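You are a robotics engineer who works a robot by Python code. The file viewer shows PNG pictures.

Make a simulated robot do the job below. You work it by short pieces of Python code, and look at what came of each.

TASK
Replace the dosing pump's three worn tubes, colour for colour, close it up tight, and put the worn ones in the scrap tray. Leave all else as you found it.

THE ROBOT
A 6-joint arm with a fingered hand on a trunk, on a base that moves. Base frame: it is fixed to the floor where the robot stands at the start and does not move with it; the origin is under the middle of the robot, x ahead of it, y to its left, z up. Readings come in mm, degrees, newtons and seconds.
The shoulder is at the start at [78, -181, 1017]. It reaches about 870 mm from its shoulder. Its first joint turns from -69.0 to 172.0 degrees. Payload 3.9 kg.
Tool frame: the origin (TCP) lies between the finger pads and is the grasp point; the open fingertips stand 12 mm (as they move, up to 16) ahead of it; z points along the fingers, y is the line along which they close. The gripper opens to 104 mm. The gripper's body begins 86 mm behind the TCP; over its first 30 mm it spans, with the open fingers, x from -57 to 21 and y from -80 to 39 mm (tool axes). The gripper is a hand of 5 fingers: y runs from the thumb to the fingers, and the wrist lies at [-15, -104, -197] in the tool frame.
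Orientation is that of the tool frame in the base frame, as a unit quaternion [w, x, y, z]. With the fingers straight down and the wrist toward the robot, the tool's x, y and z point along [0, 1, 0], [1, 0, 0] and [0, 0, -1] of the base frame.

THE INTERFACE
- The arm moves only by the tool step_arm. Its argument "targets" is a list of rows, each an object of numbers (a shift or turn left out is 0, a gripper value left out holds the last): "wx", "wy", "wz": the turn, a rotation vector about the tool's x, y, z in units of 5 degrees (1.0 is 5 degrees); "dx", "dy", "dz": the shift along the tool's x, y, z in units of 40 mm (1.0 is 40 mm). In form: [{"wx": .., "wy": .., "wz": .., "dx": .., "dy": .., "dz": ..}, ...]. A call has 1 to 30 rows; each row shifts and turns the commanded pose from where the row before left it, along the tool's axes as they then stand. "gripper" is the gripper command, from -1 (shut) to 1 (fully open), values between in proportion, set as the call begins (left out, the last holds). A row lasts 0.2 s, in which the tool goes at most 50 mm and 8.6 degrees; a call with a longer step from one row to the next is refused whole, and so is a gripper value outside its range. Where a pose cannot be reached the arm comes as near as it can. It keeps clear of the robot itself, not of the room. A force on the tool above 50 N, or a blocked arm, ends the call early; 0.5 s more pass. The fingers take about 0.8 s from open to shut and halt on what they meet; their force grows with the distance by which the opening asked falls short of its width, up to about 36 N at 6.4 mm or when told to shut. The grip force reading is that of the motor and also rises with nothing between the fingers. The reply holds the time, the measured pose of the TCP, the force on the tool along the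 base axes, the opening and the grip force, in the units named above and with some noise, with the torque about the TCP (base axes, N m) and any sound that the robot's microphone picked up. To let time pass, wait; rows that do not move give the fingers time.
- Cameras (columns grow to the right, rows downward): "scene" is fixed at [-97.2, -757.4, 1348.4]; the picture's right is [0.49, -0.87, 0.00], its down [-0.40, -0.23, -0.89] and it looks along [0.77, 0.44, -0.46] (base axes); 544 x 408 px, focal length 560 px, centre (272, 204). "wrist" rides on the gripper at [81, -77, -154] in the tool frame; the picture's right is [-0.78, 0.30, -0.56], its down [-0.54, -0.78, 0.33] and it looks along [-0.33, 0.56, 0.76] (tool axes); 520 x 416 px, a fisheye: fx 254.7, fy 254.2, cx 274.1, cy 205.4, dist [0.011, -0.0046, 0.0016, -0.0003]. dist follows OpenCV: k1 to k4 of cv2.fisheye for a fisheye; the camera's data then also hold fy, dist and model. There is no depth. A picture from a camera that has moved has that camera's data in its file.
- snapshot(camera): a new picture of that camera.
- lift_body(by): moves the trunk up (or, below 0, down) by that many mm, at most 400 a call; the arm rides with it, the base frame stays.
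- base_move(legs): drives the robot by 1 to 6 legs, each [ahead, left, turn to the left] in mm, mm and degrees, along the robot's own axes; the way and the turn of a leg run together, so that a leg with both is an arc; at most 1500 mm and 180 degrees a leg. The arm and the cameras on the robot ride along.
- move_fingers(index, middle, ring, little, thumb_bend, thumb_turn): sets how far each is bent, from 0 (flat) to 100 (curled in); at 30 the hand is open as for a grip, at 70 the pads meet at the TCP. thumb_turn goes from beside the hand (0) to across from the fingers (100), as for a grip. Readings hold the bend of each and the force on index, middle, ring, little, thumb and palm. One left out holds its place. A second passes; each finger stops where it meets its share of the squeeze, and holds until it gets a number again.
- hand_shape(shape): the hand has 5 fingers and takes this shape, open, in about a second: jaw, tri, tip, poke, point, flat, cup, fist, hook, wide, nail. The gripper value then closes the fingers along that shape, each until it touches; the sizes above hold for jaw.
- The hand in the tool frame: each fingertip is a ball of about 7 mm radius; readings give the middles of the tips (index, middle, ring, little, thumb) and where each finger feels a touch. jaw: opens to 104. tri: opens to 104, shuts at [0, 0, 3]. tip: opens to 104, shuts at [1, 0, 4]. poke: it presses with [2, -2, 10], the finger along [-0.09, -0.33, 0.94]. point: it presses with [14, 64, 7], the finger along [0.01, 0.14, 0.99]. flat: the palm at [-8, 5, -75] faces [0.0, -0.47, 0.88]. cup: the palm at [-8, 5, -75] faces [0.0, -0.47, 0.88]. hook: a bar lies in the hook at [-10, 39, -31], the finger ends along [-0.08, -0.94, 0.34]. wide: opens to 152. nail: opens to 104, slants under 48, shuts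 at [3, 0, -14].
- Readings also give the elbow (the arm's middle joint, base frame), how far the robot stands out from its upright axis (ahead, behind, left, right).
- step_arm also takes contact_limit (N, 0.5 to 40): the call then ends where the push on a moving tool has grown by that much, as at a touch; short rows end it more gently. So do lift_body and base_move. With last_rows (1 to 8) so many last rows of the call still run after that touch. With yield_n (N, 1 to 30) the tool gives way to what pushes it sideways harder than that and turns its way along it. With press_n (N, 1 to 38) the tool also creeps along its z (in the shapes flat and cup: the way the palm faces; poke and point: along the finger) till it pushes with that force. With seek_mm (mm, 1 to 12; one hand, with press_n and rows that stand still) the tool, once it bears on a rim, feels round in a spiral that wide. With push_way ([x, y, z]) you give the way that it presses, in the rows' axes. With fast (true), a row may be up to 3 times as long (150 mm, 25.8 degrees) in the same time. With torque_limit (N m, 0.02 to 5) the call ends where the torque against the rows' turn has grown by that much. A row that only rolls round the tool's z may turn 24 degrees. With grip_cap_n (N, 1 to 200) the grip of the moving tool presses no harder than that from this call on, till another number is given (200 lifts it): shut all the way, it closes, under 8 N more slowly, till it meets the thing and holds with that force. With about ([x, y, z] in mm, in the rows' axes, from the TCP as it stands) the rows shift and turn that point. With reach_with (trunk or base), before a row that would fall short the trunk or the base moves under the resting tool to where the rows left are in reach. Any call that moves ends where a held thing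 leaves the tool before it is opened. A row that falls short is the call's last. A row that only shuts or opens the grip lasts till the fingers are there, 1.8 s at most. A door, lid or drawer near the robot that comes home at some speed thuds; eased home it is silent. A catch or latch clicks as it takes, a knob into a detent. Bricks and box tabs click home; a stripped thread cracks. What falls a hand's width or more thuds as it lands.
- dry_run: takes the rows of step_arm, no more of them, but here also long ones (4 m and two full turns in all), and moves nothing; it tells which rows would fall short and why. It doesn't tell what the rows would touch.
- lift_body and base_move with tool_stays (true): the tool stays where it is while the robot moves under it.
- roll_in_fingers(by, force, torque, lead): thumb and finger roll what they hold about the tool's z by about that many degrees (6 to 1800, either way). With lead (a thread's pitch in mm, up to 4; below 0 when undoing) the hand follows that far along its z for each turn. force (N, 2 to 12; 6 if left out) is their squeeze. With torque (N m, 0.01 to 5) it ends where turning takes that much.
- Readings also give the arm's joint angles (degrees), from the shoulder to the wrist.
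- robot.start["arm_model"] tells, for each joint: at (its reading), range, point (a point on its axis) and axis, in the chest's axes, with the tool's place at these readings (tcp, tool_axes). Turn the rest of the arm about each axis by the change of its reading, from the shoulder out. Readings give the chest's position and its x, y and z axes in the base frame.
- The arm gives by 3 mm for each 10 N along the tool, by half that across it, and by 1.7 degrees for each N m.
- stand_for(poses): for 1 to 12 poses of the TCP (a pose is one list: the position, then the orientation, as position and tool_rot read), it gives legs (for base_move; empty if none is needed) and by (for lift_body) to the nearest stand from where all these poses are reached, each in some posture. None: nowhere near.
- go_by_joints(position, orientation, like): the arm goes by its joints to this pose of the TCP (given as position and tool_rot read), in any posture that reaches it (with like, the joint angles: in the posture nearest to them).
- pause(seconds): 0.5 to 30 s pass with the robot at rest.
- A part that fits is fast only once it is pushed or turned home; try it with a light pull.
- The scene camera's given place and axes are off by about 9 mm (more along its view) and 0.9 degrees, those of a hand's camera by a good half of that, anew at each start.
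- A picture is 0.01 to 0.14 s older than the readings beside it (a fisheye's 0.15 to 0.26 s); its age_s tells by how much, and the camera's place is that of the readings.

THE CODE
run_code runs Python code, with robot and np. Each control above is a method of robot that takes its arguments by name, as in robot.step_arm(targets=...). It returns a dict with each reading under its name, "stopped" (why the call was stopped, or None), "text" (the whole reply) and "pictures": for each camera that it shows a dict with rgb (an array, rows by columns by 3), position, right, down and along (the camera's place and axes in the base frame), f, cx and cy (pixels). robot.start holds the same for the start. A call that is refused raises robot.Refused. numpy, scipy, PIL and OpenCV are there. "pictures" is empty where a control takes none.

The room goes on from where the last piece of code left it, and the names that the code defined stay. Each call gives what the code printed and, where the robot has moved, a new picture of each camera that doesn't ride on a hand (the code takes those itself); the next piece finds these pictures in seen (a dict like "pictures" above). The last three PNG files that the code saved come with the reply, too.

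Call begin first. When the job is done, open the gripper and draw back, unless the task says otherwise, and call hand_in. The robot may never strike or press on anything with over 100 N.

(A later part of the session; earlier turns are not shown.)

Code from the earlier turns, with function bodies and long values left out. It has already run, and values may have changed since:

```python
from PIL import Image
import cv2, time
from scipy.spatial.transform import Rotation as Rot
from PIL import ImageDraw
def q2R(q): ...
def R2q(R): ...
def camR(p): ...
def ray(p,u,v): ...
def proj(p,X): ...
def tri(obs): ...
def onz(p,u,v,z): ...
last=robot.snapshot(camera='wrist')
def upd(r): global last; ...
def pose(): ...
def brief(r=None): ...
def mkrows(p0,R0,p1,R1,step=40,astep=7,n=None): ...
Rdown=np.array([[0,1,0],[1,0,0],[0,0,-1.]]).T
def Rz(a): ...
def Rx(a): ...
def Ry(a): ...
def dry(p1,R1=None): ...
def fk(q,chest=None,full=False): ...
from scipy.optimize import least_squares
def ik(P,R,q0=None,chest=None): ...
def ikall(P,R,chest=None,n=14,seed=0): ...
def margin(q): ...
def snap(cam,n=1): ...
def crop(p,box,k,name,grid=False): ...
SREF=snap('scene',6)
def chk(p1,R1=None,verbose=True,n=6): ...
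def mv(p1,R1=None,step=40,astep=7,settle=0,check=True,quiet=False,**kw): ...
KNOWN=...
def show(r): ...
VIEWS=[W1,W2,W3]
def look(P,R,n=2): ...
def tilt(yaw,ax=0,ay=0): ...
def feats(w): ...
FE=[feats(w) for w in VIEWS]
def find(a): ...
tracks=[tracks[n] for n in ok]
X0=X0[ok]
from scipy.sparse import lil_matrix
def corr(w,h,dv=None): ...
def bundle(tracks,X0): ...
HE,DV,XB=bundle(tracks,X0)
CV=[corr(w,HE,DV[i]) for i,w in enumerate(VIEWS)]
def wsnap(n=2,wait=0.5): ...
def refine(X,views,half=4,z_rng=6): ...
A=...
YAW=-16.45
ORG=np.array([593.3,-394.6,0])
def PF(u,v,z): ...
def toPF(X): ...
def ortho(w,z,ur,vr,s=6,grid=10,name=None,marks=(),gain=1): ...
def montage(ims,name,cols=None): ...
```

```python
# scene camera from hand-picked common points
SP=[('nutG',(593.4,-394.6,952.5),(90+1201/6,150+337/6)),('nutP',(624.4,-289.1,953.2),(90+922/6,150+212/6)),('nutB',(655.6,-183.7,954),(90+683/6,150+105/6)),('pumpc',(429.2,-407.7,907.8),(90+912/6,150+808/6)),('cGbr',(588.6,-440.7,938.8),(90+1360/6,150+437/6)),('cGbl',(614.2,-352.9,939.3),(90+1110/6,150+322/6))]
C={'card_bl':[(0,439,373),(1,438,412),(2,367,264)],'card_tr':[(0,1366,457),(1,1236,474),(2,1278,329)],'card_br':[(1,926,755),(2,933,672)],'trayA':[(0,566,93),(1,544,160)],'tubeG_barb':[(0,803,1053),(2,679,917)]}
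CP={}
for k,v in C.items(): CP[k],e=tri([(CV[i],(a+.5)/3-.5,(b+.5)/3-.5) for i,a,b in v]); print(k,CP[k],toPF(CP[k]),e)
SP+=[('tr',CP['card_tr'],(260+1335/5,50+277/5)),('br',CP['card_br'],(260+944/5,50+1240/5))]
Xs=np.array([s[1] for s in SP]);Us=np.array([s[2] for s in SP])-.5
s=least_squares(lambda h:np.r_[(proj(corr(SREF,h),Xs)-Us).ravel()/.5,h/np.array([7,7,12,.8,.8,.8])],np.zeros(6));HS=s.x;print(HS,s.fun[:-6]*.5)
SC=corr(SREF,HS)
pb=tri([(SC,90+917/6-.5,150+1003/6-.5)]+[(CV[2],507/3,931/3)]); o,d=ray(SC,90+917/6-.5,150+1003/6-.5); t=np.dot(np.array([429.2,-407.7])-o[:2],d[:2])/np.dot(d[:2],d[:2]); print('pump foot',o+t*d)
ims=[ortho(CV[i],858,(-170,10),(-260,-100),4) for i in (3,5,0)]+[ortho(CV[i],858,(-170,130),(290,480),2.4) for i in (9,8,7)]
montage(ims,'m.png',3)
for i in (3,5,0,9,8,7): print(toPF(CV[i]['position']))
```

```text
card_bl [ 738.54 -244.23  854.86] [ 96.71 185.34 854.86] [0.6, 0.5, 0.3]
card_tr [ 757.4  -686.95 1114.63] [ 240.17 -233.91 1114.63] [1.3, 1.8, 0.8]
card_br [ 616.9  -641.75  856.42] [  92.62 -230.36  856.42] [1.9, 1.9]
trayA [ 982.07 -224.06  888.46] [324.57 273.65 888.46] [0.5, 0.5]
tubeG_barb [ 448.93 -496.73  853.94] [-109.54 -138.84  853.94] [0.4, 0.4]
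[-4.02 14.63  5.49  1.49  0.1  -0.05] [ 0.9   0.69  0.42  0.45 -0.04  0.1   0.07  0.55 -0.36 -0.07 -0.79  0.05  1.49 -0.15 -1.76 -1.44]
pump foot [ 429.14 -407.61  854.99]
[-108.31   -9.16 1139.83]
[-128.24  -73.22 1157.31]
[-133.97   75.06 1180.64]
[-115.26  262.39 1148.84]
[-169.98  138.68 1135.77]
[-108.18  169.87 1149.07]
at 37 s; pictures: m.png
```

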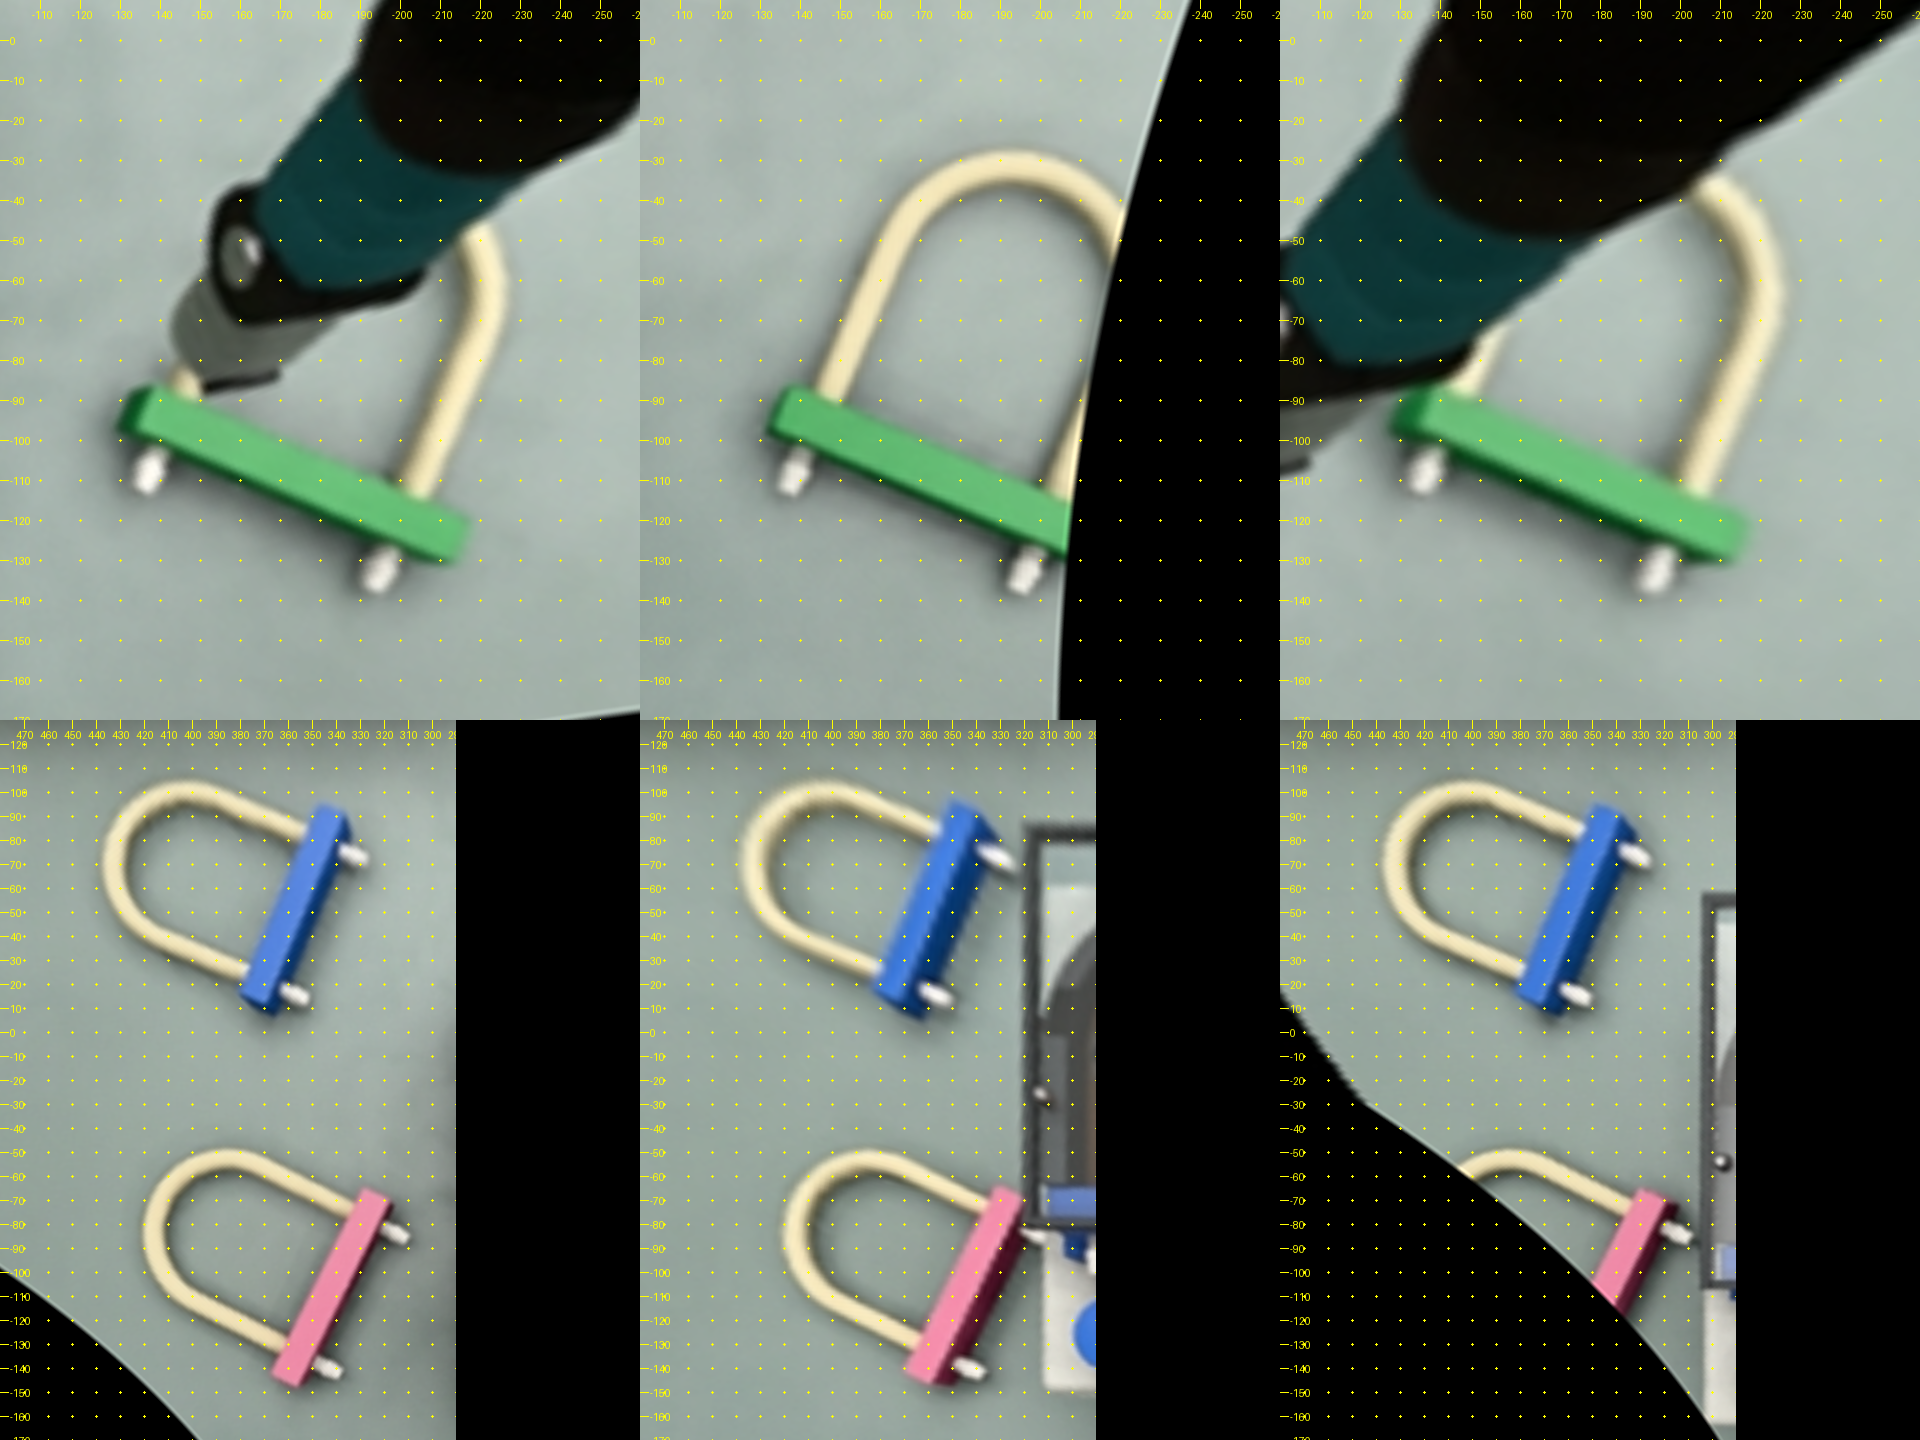

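```python
RP=Rz(YAW)@Rdown
mv(PF(-10,0,1020),RP)
def grip(g,n=3,**kw): return upd(robot.step_arm(targets=[dict(dx=0)]*n,gripper=g,**kw))
TIPS={}
for sh in ('tri','nail','tip'):
    upd(robot.hand_shape(shape=sh)); print(sh,last['gripper_width'],last['fingertips'])
    for g in (0,-0.3,-0.5,-0.8):
        grip(g,4); print('  ',g,last['gripper_width'],last['fingertips']); TIPS[sh,g]=np.array(last['fingertips'])
        if g==-0.5: 
            w=wsnap(1); TIPS[sh,'im']=w
ims=[]
for sh in ('tri','nail','tip'):
    w=TIPS[sh,'im'];im=crop(w,(170,130,400,340),3,'t.png');d=ImageDraw.Draw(im);P,R=w['tcp']
    for t in TIPS[sh,-0.5]:
        u,v=proj(w,P+R@t);x=(u-170+.5)*3;y=(v-130+.5)*3;d.ellipse([x-28,y-28,x+28,y+28],outline=(255,0,0))
    ims.append(im)
montage(ims,'m.png')
```

```text
t 38.5 pos [584.3, -390.1, 1019.4] F [-0.3, 0.7, -0.3] T [0.01, 0.0, -0.01] w 103.9 ff [0.1, 0.1, 0.0, 0.0, 0.0, 0.0] stop None
tri 102.0 [[8.7, 57.9, 2.7], [-9.1, 59.4, 4.2], [-24.8, -8.1, -51.8], [-36.8, -8.9, -56.6], [-0.3, -59.2, 1.7]]
   0 51.1 [[9.2, 33.0, 3.6], [-8.3, 33.2, 3.3], [-24.4, -6.8, -54.9], [-35.3, -8.4, -61.8], [0.2, -33.6, 3.1]]
   -0.3 35.2 [[9.4, 25.0, 3.9], [-8.0, 26.5, 3.7], [-24.4, -6.8, -54.9], [-36.8, -8.2, -62.1], [-0.1, -26.1, 3.1]]
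   -0.5 24.5 [[7.8, 20.9, 4.3], [-9.0, 19.0, 3.3], [-24.4, -6.8, -54.9], [-35.6, -8.0, -60.6], [-0.2, -21.4, 3.0]]
   -0.8 10.3 [[8.0, 11.9, 3.8], [-9.0, 13.1, 3.2], [-24.4, -6.8, -54.9], [-35.7, -8.5, -62.3], [-0.3, -12.6, 3.2]]
nail 96.6 [[0.7, 57.6, 1.6], [-9.3, -3.7, -45.6], [-24.4, -6.8, -54.9], [-35.7, -8.5, -62.3], [-1.0, -57.6, 1.2]]
   0 52.4 [[-0.3, 33.2, -10.8], [-8.9, -4.6, -47.1], [-24.8, -7.2, -55.9], [-37.0, -7.4, -61.7], [-0.3, -34.1, -11.5]]
   -0.3 35.4 [[1.8, 25.2, -14.5], [-8.9, -4.6, -47.1], [-25.0, -5.8, -55.5], [-37.0, -7.7, -60.8], [1.4, -25.8, -15.0]]
   -0.5 25.3 [[1.6, 20.3, -13.6], [-9.7, -3.7, -48.3], [-25.0, -5.8, -55.5], [-37.0, -7.7, -60.8], [1.2, -20.7, -15.0]]
   -0.8 9.7 [[3.1, 11.6, -13.2], [-8.6, -3.4, -47.2], [-25.0, -5.8, -55.5], [-35.3, -8.1, -62.4], [2.8, -12.9, -14.5]]
tip 96.9 [[0.5, 57.1, 2.8], [-8.6, -3.4, -47.2], [-25.0, -5.8, -55.5], [-35.3, -8.1, -62.4], [1.2, -58.5, 2.6]]
   0 51.3 [[-0.7, 33.3, 3.3], [-8.6, -3.4, -47.2], [-25.0, -5.8, -55.5], [-37.6, -7.7, -62.0], [-0.5, -34.3, 2.7]]
   -0.3 36.0 [[0.2, 25.0, 4.4], [-8.6, -3.4, -47.2], [-25.0, -5.8, -55.5], [-35.7, -8.3, -61.1], [-0.3, -25.8, 2.5]]
   -0.5 23.6 [[0.4, 19.1, 4.7], [-8.6, -3.4, -47.2], [-25.0, -5.8, -55.5], [-37.0, -7.9, -60.6], [-0.4, -21.4, 2.6]]
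   -0.8 8.1 [[1.5, 12.7, 3.4], [-8.6, -3.4, -47.2], [-24.9, -6.5, -56.2], [-37.5, -8.1, -62.3], [-0.3, -13.5, 3.7]]
at 62 s; pictures: scene, t.png
```

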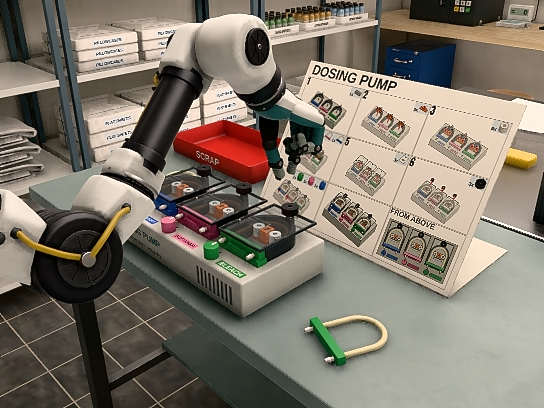

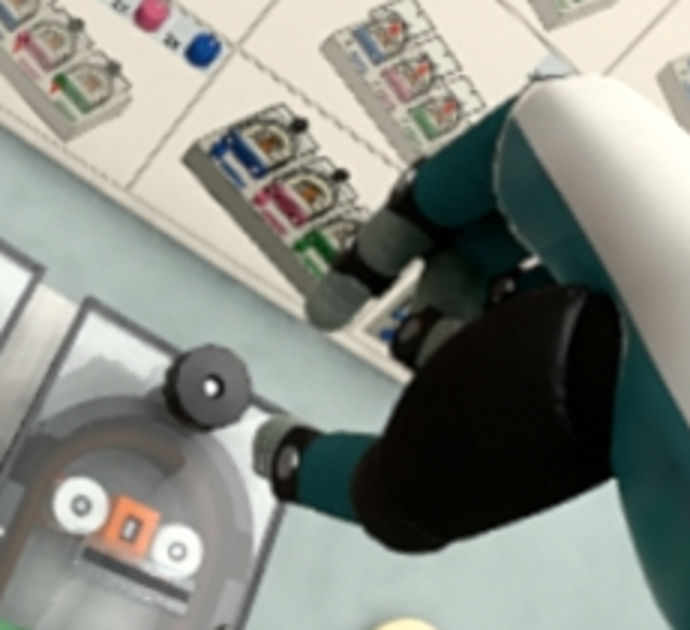

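View /workdir/runs/start0/m.png

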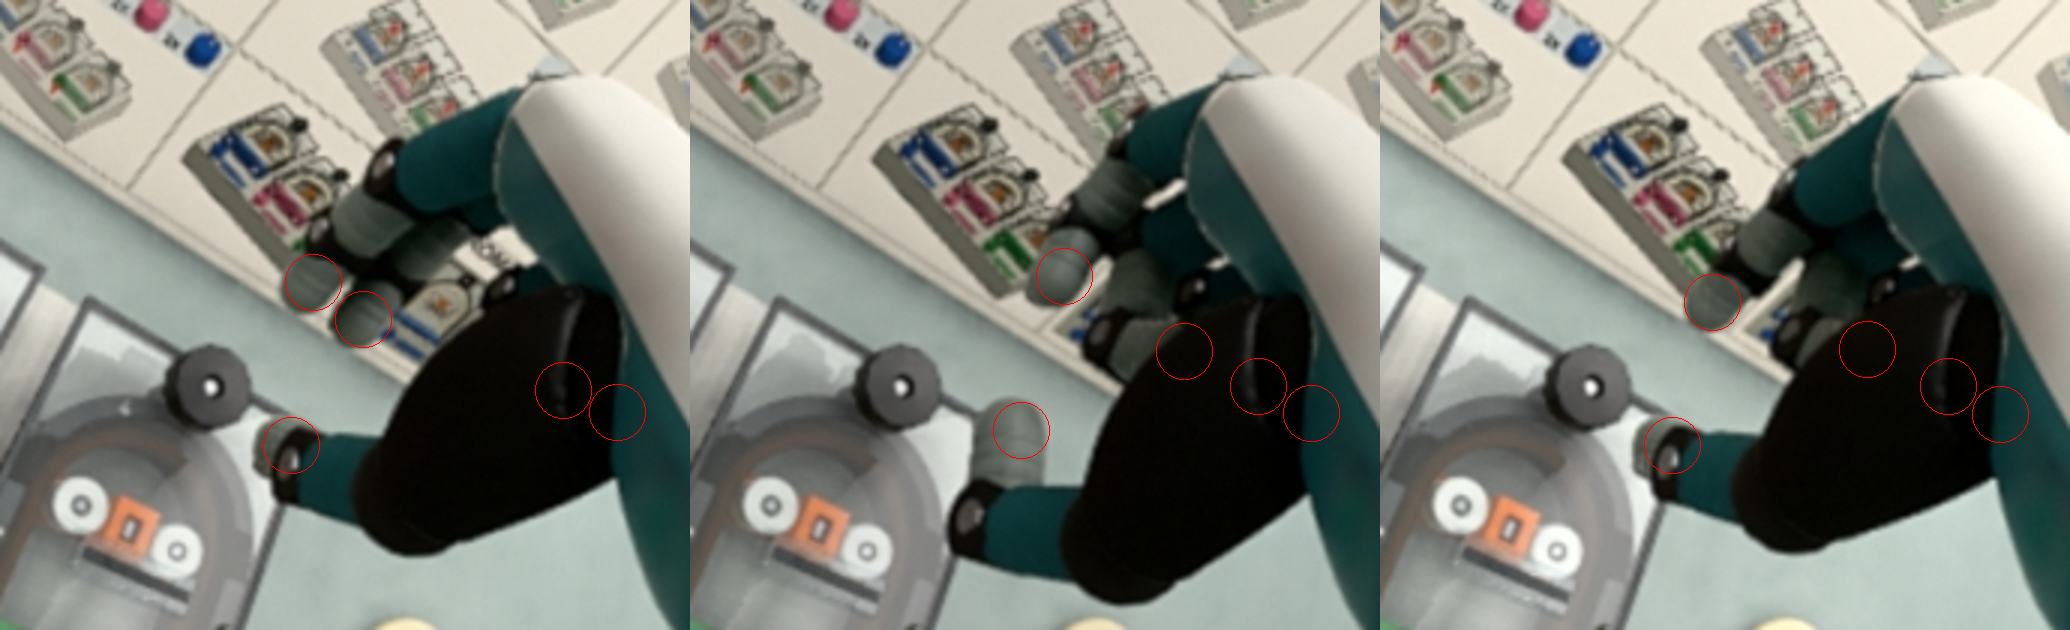

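```python
def pf():
    P,R=pose(); rv=np.degrees(Rot.from_matrix(R@RP.T).as_rotvec()); return toPF(P), Rz(YAW).T@rv
def goto(P,R=None,tol=0.6,atol=0.3,it=3,**kw):
    R=pose()[1] if R is None else R
    r=mv(P,R,quiet=True,**kw)
    for i in range(it):
        if r['stopped']: break
        r=upd(robot.pause(seconds=0.5)); p0,R0=pose()
        if np.linalg.norm(p0-P)<tol and np.degrees(Rot.from_matrix(R0.T@R).magnitude())<atol: break
        r=mv(P,R,quiet=True)
    print('at',*pf(),'F',last['force'],'w',last['gripper_width'],'stop',r['stopped'])
    return r
grip(-1,4)
goto(PF(0,0,975),RP)
for i in range(3): upd(robot.pause(seconds=0.5)); print(pf(),last['fingertips'][0],last['fingertips'][4],last.get('mean force'))
r=mv(PF(0,0,958),RP,step=1.5,contact_limit=2.5); print(r['text'])
upd(robot.pause(seconds=0.5)); print(pf(),last.get('mean force'))
w=wsnap(2);crop(w,(200,170,340,310),6,'a.png')
mv(PF(0,0,980),RP)
```

```text
at [ -0.42   1.44 973.9 ] [ 0.    0.   -0.38] F [-0.2, -0.5, -0.1] w 1.4 stop None
(array([ -0.23,   1.5 , 974.1 ]), array([ 0.  ,  0.  , -0.38])) [7.2, -24.0, -11.0] [-3.1, 17.3, -9.6] [-0.12, 0.13, -0.58]
(array([ -0.36,   1.56, 974.1 ]), array([ 0.  ,  0.  , -0.38])) [7.2, -24.0, -11.0] [-3.1, 17.3, -9.6] [0.15, -0.03, -0.08]
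(array([ -0.36,   1.56, 974.1 ]), array([ 0.  ,  0.  , -0.38])) [7.2, -24.0, -11.0] [-3.1, 17.3, -9.6] [-0.26, -0.2, 0.09]
t 72.2 pos [594.0, -394.8, 958.0] F [0.1, 0.0, 0.0] T [0.02, 0.0, 0.0] w 1.5 ff [0.0, 0.0, 0.0, 0.1, 0.0, 0.0] stop None
time: 72.2
position: [594.0, -394.8, 958.0]
tool_rot: [0.0, 0.801, 0.599, 0.001]
force: [0.1, 0.0, 0.0]
torque: [0.02, 0.0, 0.0]
gripper_width: 1.5
finger_force: 36.2
shape: tip
bend: [80.0, 94.0, 100.0, 100.0, 91.0, 100.0]
finger forces: [0.0, 0.0, 0.0, 0.1, 0.0, 0.0]
fingertips: [[7.2, -24.0, -11.0], [-9.0, 3.9, -51.2], [-25.4, -4.6, -65.6], [-37.0, -4.5, -71.3], [-3.1, 17.3, -9.6]]
joint angles: [36.7, 20.5, 0.0, 85.4, 10.8, -84.7, 12.4]
elbow: [218.7, -296.3, 1015.8]
joints allow a turn about the tool's z of: [100.0, -80.0]
trunk travel left (down, up): [-360.0, 97.0]
robot x, y, heading: [-0.1, 1.6, 0.1]
stands out: [639.0, 291.0, 284.0, 462.0]
chest position: [-20.0, -3.8, 1253.9]
chest axes: [[0.9996, 0.0001, -0.0285], [0.0, 1.0, 0.003], [0.0285, -0.003, 0.9996]]
(array([  0.63,  -0.02, 958.  ]), array([ 0.09, -0.07,  0.03])) [-0.38, 0.11, 0.29]
t 73.8 pos [590.7, -394.8, 979.4] F [-0.4, -0.1, 0.2] T [-0.05, 0.0, 0.01] w 1.5 ff [0.1, 0.0, 0.1, 0.1, 0.0, 0.0] stop None
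at 74 s; pictures: scene, a.png
```

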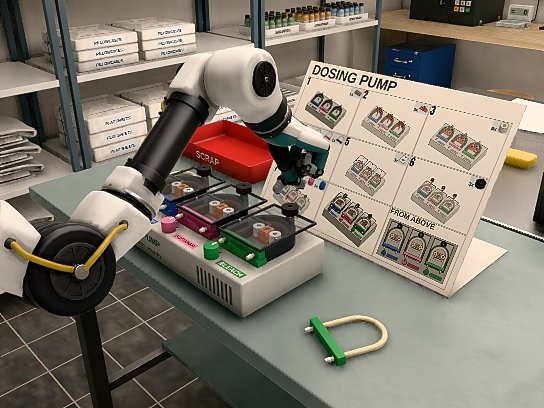

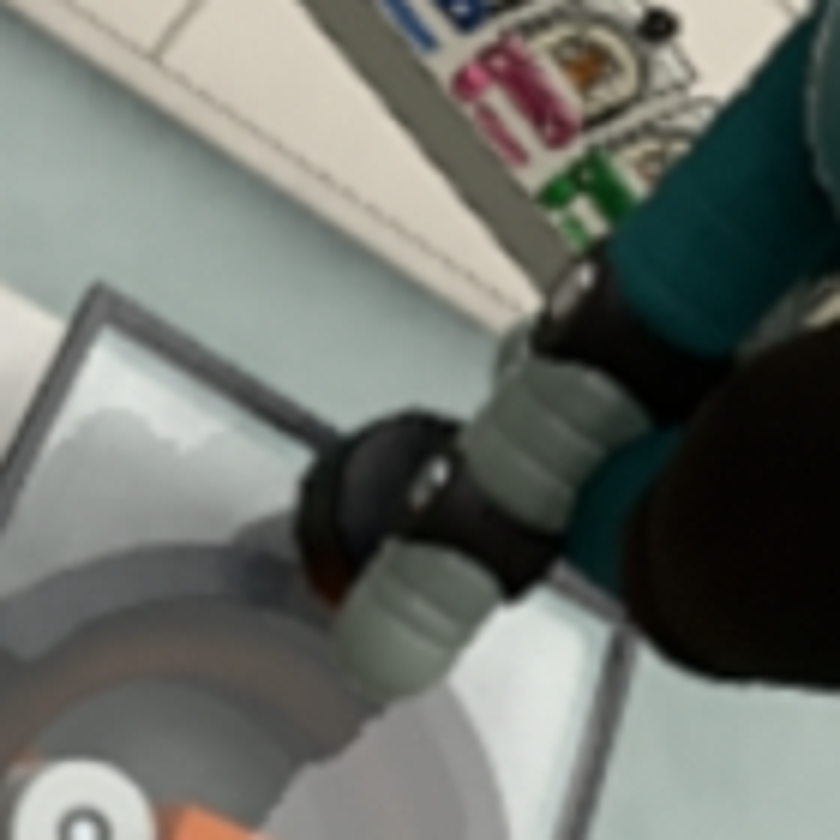

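```python
grip(0,5,grip_cap_n=8); print(last['fingertips'],last['gripper_width'])
def rel(du=0,dv=0,dz=0,n=1,**kw):
    P,R=pose(); d=R.T@(Rz(YAW)@np.array([du,dv,dz],float))/40/n
    return upd(robot.step_arm(targets=[dict(dx=float(d[0]),dy=float(d[1]),dz=float(d[2]))]*n,**kw))
print(pf())
for d in [(1,0,0)]*3+[(-1,0,0)]*3+[(0,1,0)]*3+[(0,-1,0)]*3+[(0,0,1)]*3+[(0,0,-1)]*3:
    rel(*d); a=pf()[0]; upd(robot.pause(seconds=0.5)); print(d,a,pf(),last['chest position'])
```

```text
[[0.2, 32.3, 4.9], [-9.2, -4.3, -46.9], [-24.7, -7.4, -54.6], [-36.4, -7.8, -62.4], [-0.1, -33.6, 3.0]] 49.9
(array([ -2.45,  -1.24, 979.5 ]), array([ 0.09, -0.07,  0.03]))
(1, 0, 0) [ -0.9  -1.2 980. ] (array([ -0.92,  -1.11, 980.3 ]), array([ 0.09, -0.07,  0.03])) [-20.0, -3.9, 1253.9]
(1, 0, 0) [  0.28  -2.   979.4 ] (array([  0.28,  -2.  , 979.4 ]), array([ 0.09, -0.07,  0.03])) [-20.0, -3.9, 1253.9]
(1, 0, 0) [  2.17  -0.3  981.1 ] (array([  3.34,  -0.37, 979.9 ]), array([ 0.09, -0.07,  0.03])) [-20.0, -3.9, 1253.9]
(-1, 0, 0) [  2.68  -1.3  979.1 ] (array([  2.68,  -1.3 , 979.1 ]), array([ 0.09, -0.07,  0.03])) [-20.0, -3.9, 1253.9]
(-1, 0, 0) [  0.15   0.56 979.8 ] (array([  0.63,   0.71, 979.9 ]), array([ 0.09, -0.07,  0.03])) [-20.0, -3.8, 1253.9]
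(-1, 0, 0) [ -0.25   0.86 980.  ] (array([ -0.45,   0.81, 979.9 ]), array([ 0.09, -0.07,  0.03])) [-20.0, -3.9, 1253.9]
(0, 1, 0) [  1.35   0.71 980.7 ] (array([  1.33,   0.81, 980.7 ]), array([ 0.09, -0.07,  0.03])) [-20.0, -3.9, 1253.9]
(0, 1, 0) [ -1.32   1.28 979.7 ] (array([ -1.34,   1.38, 979.8 ]), array([ 0.09, -0.07,  0.03])) [-20.0, -3.8, 1253.9]
(0, 1, 0) [ -0.04   3.32 979.4 ] (array([  0.05,   3.35, 979.6 ]), array([ 0.09, -0.07,  0.03])) [-20.0, -3.9, 1253.9]
(0, -1, 0) [ -0.55   1.51 980.1 ] (array([  0.31,   0.72, 979.2 ]), array([ 0.09, -0.07,  0.03])) [-20.0, -3.8, 1253.9]
(0, -1, 0) [ -0.2    0.67 980.3 ] (array([  0.44,   0.97, 980.1 ]), array([ 0.09, -0.07,  0.03])) [-20.0, -3.8, 1253.9]
(0, -1, 0) [  0.3   -1.37 978.2 ] (array([  0.4 ,  -1.34, 978.4 ]), array([ 0.09, -0.07,  0.03])) [-20.0, -3.8, 1253.9]
(0, 0, 1) [  0.4   -1.34 978.4 ] (array([  0.4 ,  -1.34, 978.4 ]), array([ 0.09, -0.07,  0.03])) [-20.0, -3.9, 1253.9]
(0, 0, 1) [ -0.04  -0.22 981.6 ] (array([ -0.08,  -0.44, 981.3 ]), array([ 0.09, -0.07,  0.03])) [-20.0, -3.9, 1253.9]
(0, 0, 1) [ -0.15  -0.56 982.  ] (array([ -0.15,  -0.56, 982.  ]), array([ 0.09, -0.07,  0.03])) [-20.0, -3.9, 1253.9]
(0, 0, -1) [ -0.17  -0.47 982.  ] (array([ -0.17,  -0.47, 981.9 ]), array([ 0.09, -0.07,  0.03])) [-20.0, -3.9, 1253.9]
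(0, 0, -1) [ -1.07   1.14 982.  ] (array([ -1.16,   1.12, 981.9 ]), array([ 0.09, -0.07,  0.03])) [-20.0, -3.9, 1253.9]
(0, 0, -1) [ -0.93  -0.38 979.4 ] (array([ -1. ,  -0.5, 979.3]), array([ 0.09, -0.07,  0.03])) [-20.0, -3.8, 1253.9]
at 94 s; pictures: scene
```

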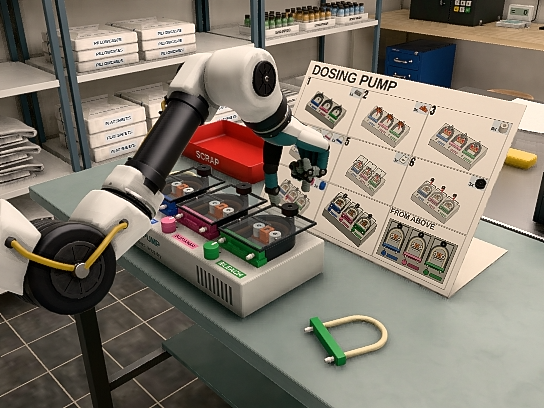

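```python
DBd=np.array([FE[i][1][k] for t in tracks for i,k in t]); DBn=np.array([n for n,t in enumerate(tracks) for _ in t])
# drop landmarks with poor residuals and those on parts that will be moved
res=np.array([np.mean([np.linalg.norm(proj(CV[i],XB[n])-FE[i][0][k]) for i,k in t]) for n,t in enumerate(tracks)])
XP=np.array([toPF(x) for x in XB])
movable=((XP[:,0]>-122)&(XP[:,0]<30)&(XP[:,2]>912))|((XP[:,2]<875)&(XP[:,0]<85))|((XP[:,1]>300)&(XP[:,0]<115))
good=(res<0.5)&~movable; print(good.sum(), (good&(XP[:,0]<30)).sum())
def localize(w,verbose=True,gate=7):
    f,d,sz=feats(w); uv=proj(w,XB); M=[]
    D=np.sqrt(np.maximum((d**2).sum(1)[:,None]+(DBd**2).sum(1)[None]-2*d@DBd.T,0))
    for n in np.where(good)[0]:
        near=np.where(np.linalg.norm(f-uv[n],axis=1)<gate)[0]
        if len(near)==0: continue
        dd=D[near][:,DBn==n].min(1); j=dd.argmin()
        if dd[j]<200: M.append((n,near[j]))
    M=np.array(M)
    if len(M)<8: print('few matches',len(M)); return w
    X=XB[M[:,0]];U=f[M[:,1]];z6=np.zeros(6)
    def fr(dv): return (proj(corr(w,z6,dv),X)-U).ravel()/.3
    dv=np.zeros(6);pr=np.array([1.5,1.5,1.5,.07,.07,.07])
    for it in range(15):
        r=fr(dv);J=np.array([(fr(dv+np.eye(6)[k]*1e-3)-r)/1e-3 for k in range(6)]).T
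        e=np.repeat(np.hypot(r[::2],r[1::2]),2);wt=1/(1+(e/(6 if it<4 else 1.5))**2)
        H=J.T@(J*wt[:,None])+np.diag(1/pr**2);dv=dv-np.linalg.solve(H,J.T@(wt*r)+dv/pr**2)
    w2=corr(w,z6,dv); P,R=w['tcp']; dR=Rot.from_rotvec(np.radians(dv[3:])).as_matrix()
    w2['true']=(w2['position']+dR@(P-w['position']),dR@R)
    if verbose: print('n',len(M),'inl',int((e[::2]<2).sum()),'read',toPF(P),'seen',toPF(w2['true'][0]),'drot',dv[3:])
    return w2
for d in [(0,0,0),(1,0,0),(1,0,0),(-1,0,0),(-1,0,0),(0,1,0),(0,1,0),(0,-1,0),(0,-1,0),(0,0,1),(0,0,-1)]:
    rel(*d); print(d,end=' '); localize(wsnap(2))
```

```text
464 109
(0, 0, 0) n 210 inl 175 read [ -1.   -0.5 979.3] seen [ -1.91  -0.56 978.43] drot [-0.02 -0.01 -0.01]
(1, 0, 0) n 220 inl 192 read [ -0.33  -0.31 979.3 ] seen [ -0.24  -0.08 979.17] drot [ 0.03 -0.03  0.01]
(1, 0, 0) n 210 inl 181 read [  1.05  -0.73 979.5 ] seen [  1.34  -0.93 978.99] drot [0.03 0.03 0.01]
(-1, 0, 0) n 217 inl 182 read [  0.32  -0.74 979.4 ] seen [ -0.12   0.71 979.54] drot [ 0.02 -0.05 -0.  ]
(-1, 0, 0) n 213 inl 172 read [  0.52   0.36 980.5 ] seen [ -0.1    0.62 980.35] drot [ 0.09 -0.08 -0.08]
(0, 1, 0) n 205 inl 176 read [ -0.17   0.58 980.8 ] seen [ -0.29   1.81 979.8 ] drot [0.05 0.01 0.06]
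(0, 1, 0) n 205 inl 174 read [  0.06   2.62 979.9 ] seen [  1.24   3.   979.85] drot [-0.01 -0.    0.11]
(0, -1, 0) n 211 inl 184 read [ -0.06   0.19 979.8 ] seen [ -0.77   0.38 979.58] drot [ 0.02 -0.08  0.01]
(0, -1, 0) n 210 inl 178 read [ -0.09  -0.76 979.7 ] seen [ -0.42  -0.45 978.76] drot [-0.07 -0.04  0.03]
(0, 0, 1) n 217 inl 189 read [ -0.05  -0.54 979.6 ] seen [ -0.01   0.44 979.8 ] drot [ 0.03 -0.05  0.03]
(0, 0, -1) n 200 inl 178 read [  1.11   0.12 979.4 ] seen [  0.07   0.98 980.12] drot [-0.03  0.   -0.03]
at 104 s; pictures: scene
```

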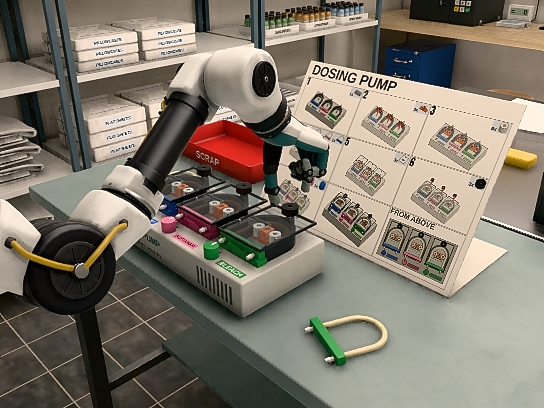

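```python
mm=np.array([w['tcp'][1].T@(w['position']-w['tcp'][0]) for w in VIEWS]); print(mm.mean(0),mm.std(0))
MR=Rot.from_matrix([w['tcp'][1].T@camR(w) for w in VIEWS]); MR0=MR.mean().as_matrix(); print(np.degrees((MR*Rot.from_matrix(MR0).inv()).as_rotvec()).std(0))
MP=mm.mean(0)+MR0@HE[:3]; MRc=MR0@Rot.from_rotvec(np.radians(HE[3:])).as_matrix()
def camtcp(w):
    R=camR(w)@MRc.T; return w['position']-R@MP,R
for d in [(0,0,0),(1,0,0),(1,0,0),(-1,0,0),(-1,0,0),(0,1,0),(0,1,0),(0,-1,0),(0,-1,0),(0,0,1),(0,0,-1)]:
    rel(*d); w=wsnap(2); w2=localize(w,False); print(d,'read',pf()[0],'cam read',toPF(camtcp(w)[0]),'seen',toPF(camtcp(w2)[0]),last['joint angles'])
```

```text
[  81.32  -76.25 -154.33] [0.85 1.1  0.82]
[0.1  0.05 0.09]
(0, 0, 0) read [  1.02   0.09 979.4 ] cam read [  0.7   -0.3  978.78] seen [ -0.23   0.55 979.48] [38.5, 20.9, 0.0, 86.9, 11.1, -87.8, 12.3]
(1, 0, 0) read [  0.56   0.58 978.5 ] cam read [  1.07   0.64 979.55] seen [  0.58   0.33 979.38] [38.6, 20.8, 0.0, 86.6, 11.1, -87.7, 12.3]
(1, 0, 0) read [  2.35  -0.56 979.6 ] cam read [  0.85  -0.13 978.93] seen [  1.76   0.31 979.37] [38.8, 20.8, 0.0, 86.2, 11.0, -87.5, 12.2]
(-1, 0, 0) read [  1.61  -0.15 979.4 ] cam read [  0.54  -0.3  979.96] seen [  0.94   0.23 979.28] [38.7, 20.8, 0.0, 86.5, 11.1, -87.6, 12.2]
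(-1, 0, 0) read [  0.5  -1.  979.5] cam read [  0.49  -0.49 979.24] seen [  0.11   0.09 979.25] [38.5, 20.9, 0.0, 86.7, 11.1, -87.7, 12.3]
(0, 1, 0) read [ -0.44   1.85 979.8 ] cam read [ -0.4    0.5  979.42] seen [ -0.07   1.4  979.2 ] [38.5, 20.7, 0.0, 86.8, 11.0, -87.8, 12.3]
(0, 1, 0) read [  0.16   0.88 979.  ] cam read [  0.16   1.5  979.26] seen [ -0.19   2.01 979.26] [38.5, 20.6, 0.0, 86.8, 10.9, -87.8, 12.4]
(0, -1, 0) read [  0.81   0.45 980.8 ] cam read [ -0.45   0.43 979.5 ] seen [ -0.26   1.17 980.26] [38.6, 20.8, 0.0, 86.9, 11.0, -88.0, 12.3]
(0, -1, 0) read [ -0.95   0.03 979.6 ] cam read [ -0.61  -1.05 979.52] seen [ -0.35   0.49 979.26] [38.4, 20.9, 0.0, 86.9, 11.1, -87.8, 12.4]
(0, 0, 1) read [  0.69  -0.21 980.2 ] cam read [  0.01  -0.48 980.29] seen [ -0.57   1.   980.19] [38.5, 20.9, 0.0, 87.0, 11.2, -88.0, 12.4]
(0, 0, -1) read [  0.62  -0.34 980.1 ] cam read [ -0.03  -0.56 980.11] seen [ -0.69   0.25 980.16] [38.4, 20.9, 0.0, 87.0, 11.2, -88.0, 12.4]
at 115 s; pictures: scene
```

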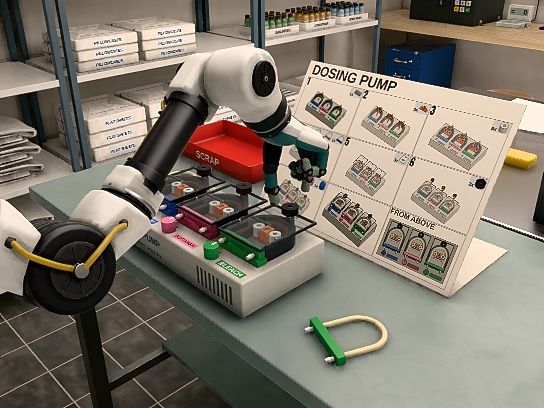

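```python
MP=np.array([81.1,-76.7,-154.2])+MR0@HE[:3]
def here(n=2,wait=0.5,verbose=True):
    w=localize(wsnap(n,wait),False); w['true']=camtcp(w)
    if verbose:
        P,R=w['true']; print('seen',toPF(P),Rz(YAW).T@np.degrees(Rot.from_matrix(R@RP.T).as_rotvec()),'read',pf()[0],'meanF',last.get('mean force'))
    return w
def shift(dp,dR=None,step=40,astep=7,**kw):
    P,R=pose(); R1=R if dR is None else dR@R
    rows=mkrows(P,R,P+dp,R1,step,astep)
    while rows:
        r=upd(robot.step_arm(targets=rows[:30],**kw)); rows=rows[30:]
        if r['stopped']: break
    extra=[l for l in r['text'].split('\n') if l.split(':')[0] not in KNOWN]
    if extra: print('  >>',extra)
    return r
def servo(P,R,tol=0.45,atol=0.25,it=3,verbose=True):
    for i in range(it):
        w=here(verbose=False); p0,R0=w['true']; dR=R@R0.T
        if np.linalg.norm(P-p0)<tol and np.degrees(Rot.from_matrix(dR).magnitude())<atol: break
        if i==it-1: break
        shift(P-p0,dR)
    if verbose: print('servo',toPF(p0),Rz(YAW).T@np.degrees(Rot.from_matrix(R0@RP.T).as_rotvec()))
    return w
KNOWN.add('mean force')
def G(width): return width/52-1
grip(G(40),4); print(last['gripper_width'],last['fingertips'])
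servo(PF(0,0,966),RP)
r=shift(np.array([0,0,-20.]),step=1.5,contact_limit=2.5); brief()
w=here(); print(last['fingertips'],last['finger forces']); crop(w,(200,170,340,310),6,'a.png')
```

```text
39.7 [[-0.3, 25.7, 4.5], [-9.2, -4.3, -46.9], [-25.6, -6.7, -54.2], [-36.4, -7.8, -62.4], [0.2, -28.4, 2.7]]
servo [  0.26  -0.94 966.45] [-0.21 -0.32 -0.34]
  >> ["stopped in row 13: the force on the tool changed by as much as was asked; the commanded pose now lies on the row's line, as far along as the tool got"]
t 122.5 pos [592.8, -395.6, 952.3] F [-0.1, -0.4, -0.1] T [0.0, 0.03, 0.01] w 42.4 ff [0.0, 0.0, 0.0, 0.0, 0.0, 0.0] stop stopped in row 13: the force on the tool changed by as much as was asked; the commanded pose now lies on the row's line, as far along as the tool got
seen [ -0.18  -0.47 952.55] [-0.25 -0.32 -0.36] read [  0.13  -2.57 952.9 ] meanF [-0.29, 0.23, 0.05]
[[-0.3, 25.7, 4.5], [-9.2, -4.3, -46.9], [-25.6, -6.7, -54.2], [-36.4, -7.8, -62.4], [-0.5, -28.1, 2.1]] [0.1, 0.1, 0.0, 0.0, 0.1, 0.0]
at 123 s; pictures: scene, a.png
```

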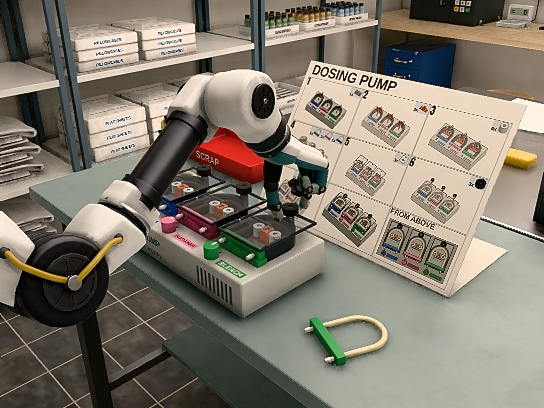

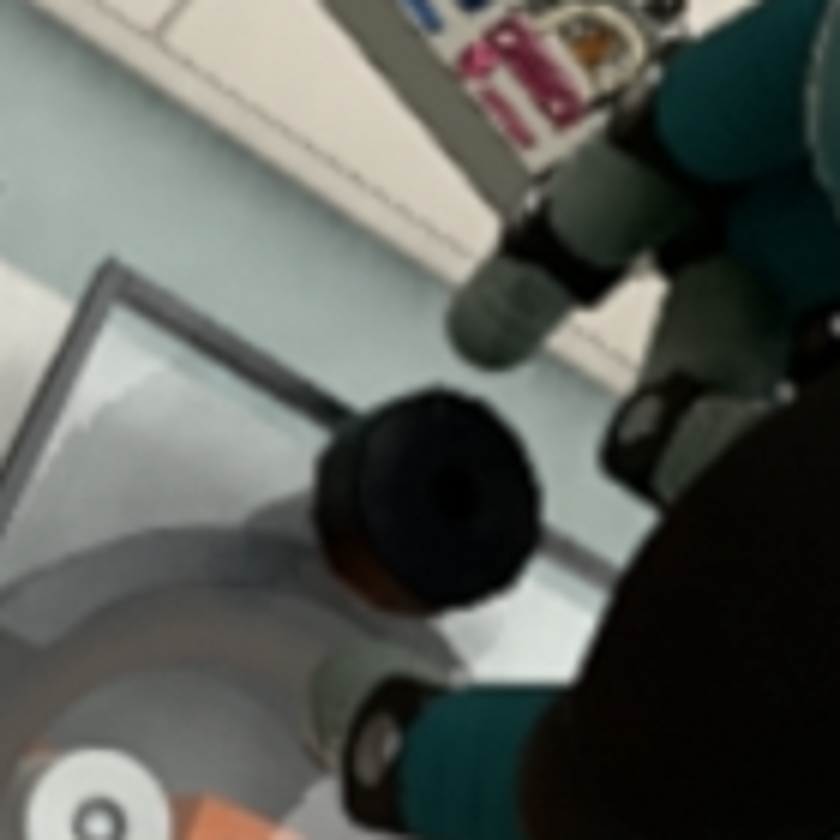

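```python
print(toPF(onz(w,200+452/6-.5,170+487/6-.5,952.5)))
shift(np.array([0,0.3,0.3]))
r=upd(robot.roll_in_fingers(by=-360,lead=-1.0,force=6)); print(r['text'])
w=here(); crop(w,(200,170,340,310),6,'a.png')
S=snap('scene',3);crop(S,(260,175,320,225),14,'b.png');crop(SREF,(260,175,320,225),14,'c.png')
```

```text
[  0.55   0.16 952.5 ]
time: 166.7
position: [592.3, -394.4, 953.8]
tool_rot: [0.002, 0.394, 0.919, 0.002]
force: [0.2, 0.5, 0.0]
mean force: [-0.57, 0.42, 0.04]
torque: [0.0, 0.0, -0.02]
gripper_width: 29.3
finger_force: 0.0
shape: tip
bend: [57.0, 93.0, 96.0, 97.0, 58.0, 100.0]
finger forces: [0.0, 0.0, 0.1, 0.0, 0.0, 0.0]
fingertips: [[-0.4, 23.3, 3.7], [-8.8, -4.5, -48.1], [-24.7, -6.7, -55.1], [-36.6, -8.1, -62.8], [0.3, -23.8, 3.1]]
joint angles: [48.0, 29.7, 0.0, 66.5, 52.2, -91.8, -49.0]
elbow: [242.8, -344.5, 1076.9]
trunk travel left (down, up): [-359.0, 98.0]
robot x, y, heading: [-0.1, 1.6, 0.1]
stands out: [651.0, 291.0, 284.0, 528.0]
chest position: [-21.5, -4.0, 1255.4]
chest axes: [[0.9996, 0.0001, -0.0286], [0.0, 1.0, 0.0034], [0.0286, -0.0034, 0.9996]]
fingers rolled: -360.0
strokes: 4
seen [ -1.08   0.16 954.47] [-0.01 -0.49 60.1 ] read [ -1.02  -0.09 953.8 ] meanF [-0.25, 0.1, 0.46]
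at 167 s; pictures: scene, a.png, b.png, c.png
```

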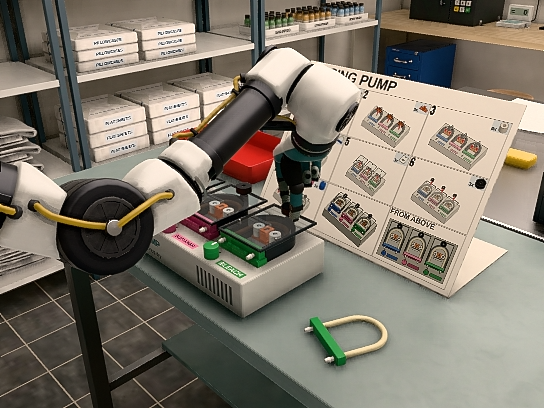

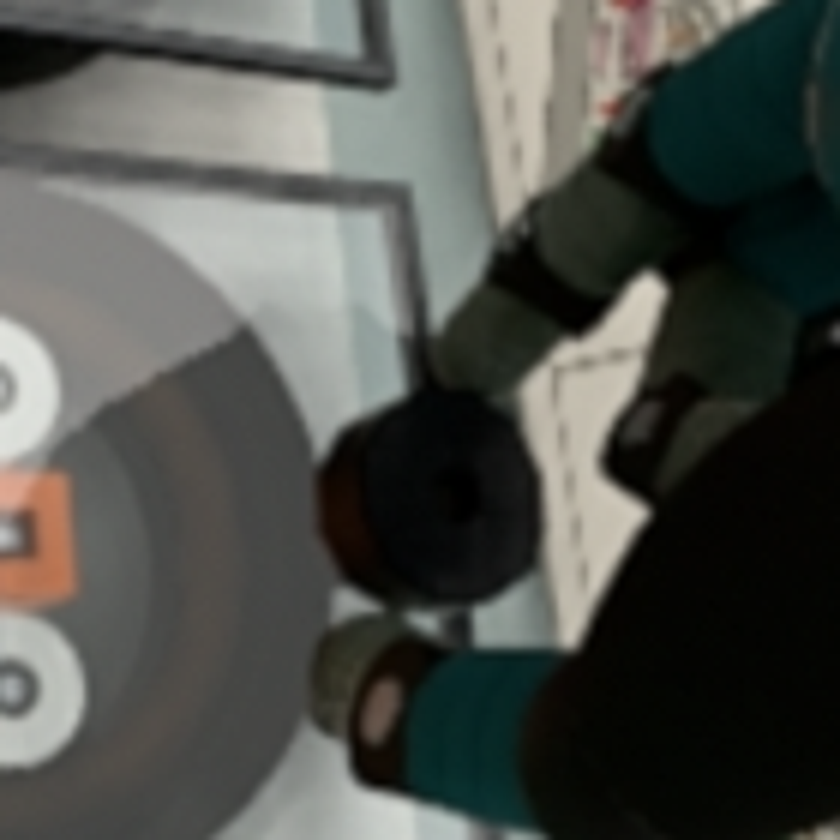

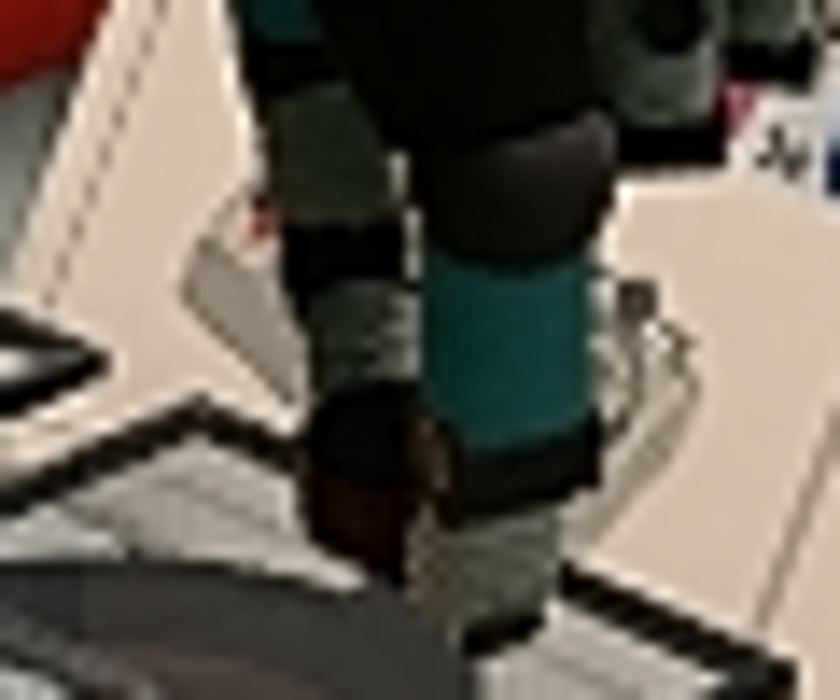

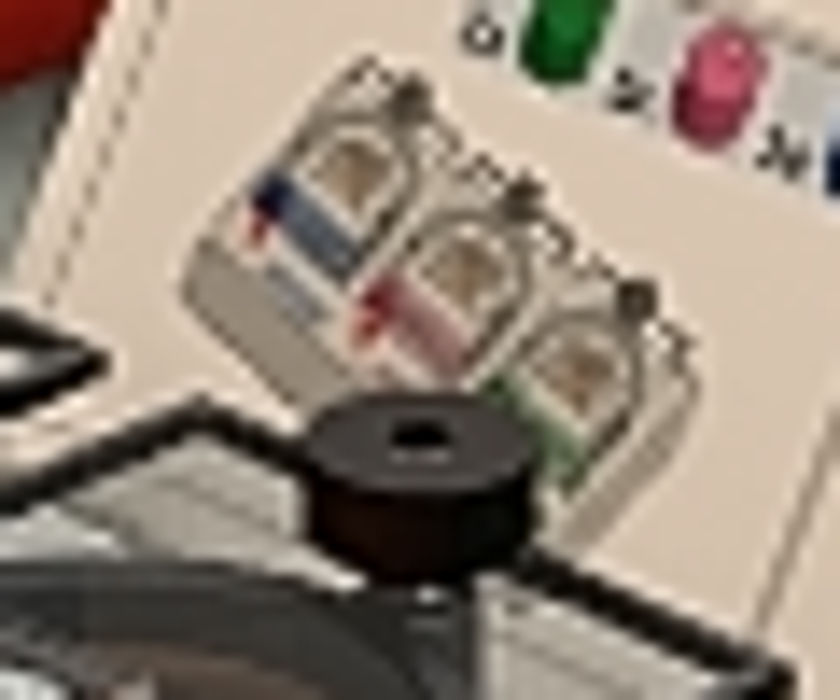

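```python
grip(G(42),4)
mv(PF(0,0,985),quiet=True); mv(PF(-10,20,1020),RP,quiet=True)
def nutrise(v0,S=None,ref=None):
    ref=ref or SREF; S=S or snap('scene',4)
    u,v=proj(SC,PF(0,v0,952.5)); 
    # align on static background first, then on the nut
    def g(p): return cv2.resize(cv2.cvtColor(p['rgb'],cv2.COLOR_RGB2GRAY).astype(np.float32),None,fx=8,fy=8,interpolation=cv2.INTER_CUBIC)
    a,b=g(ref),g(S);x,y=int((u+.5)*8),int((v+.5)*8)
    t=a[y-40:y+32,x-56:x+56]; m=cv2.matchTemplate(b[y-40-130:y+32+24,x-56-24:x+56+24],t,cv2.TM_SQDIFF); iy,ix=np.unravel_index(m.argmin(),m.shape)
    k=(proj(SC,PF(0,v0,962.5))-proj(SC,PF(0,v0,952.5)))/10
    return ((iy-130)/8/k[1],(ix-24)/8),S
x,S=nutrise(0);print(x,nutrise(110,S)[0],nutrise(220,S)[0])
montage([crop(S,(270,190,310,225),18,'t.png'),crop(SREF,(270,190,310,225),18,'t.png')],'a.png')
```

```text
(np.float64(0.8579599950195904), np.float64(0.0)) (np.float64(-0.0), np.float64(0.0)) (np.float64(-0.0), np.float64(0.0))
at 172 s; pictures: scene, t.png, a.png
```

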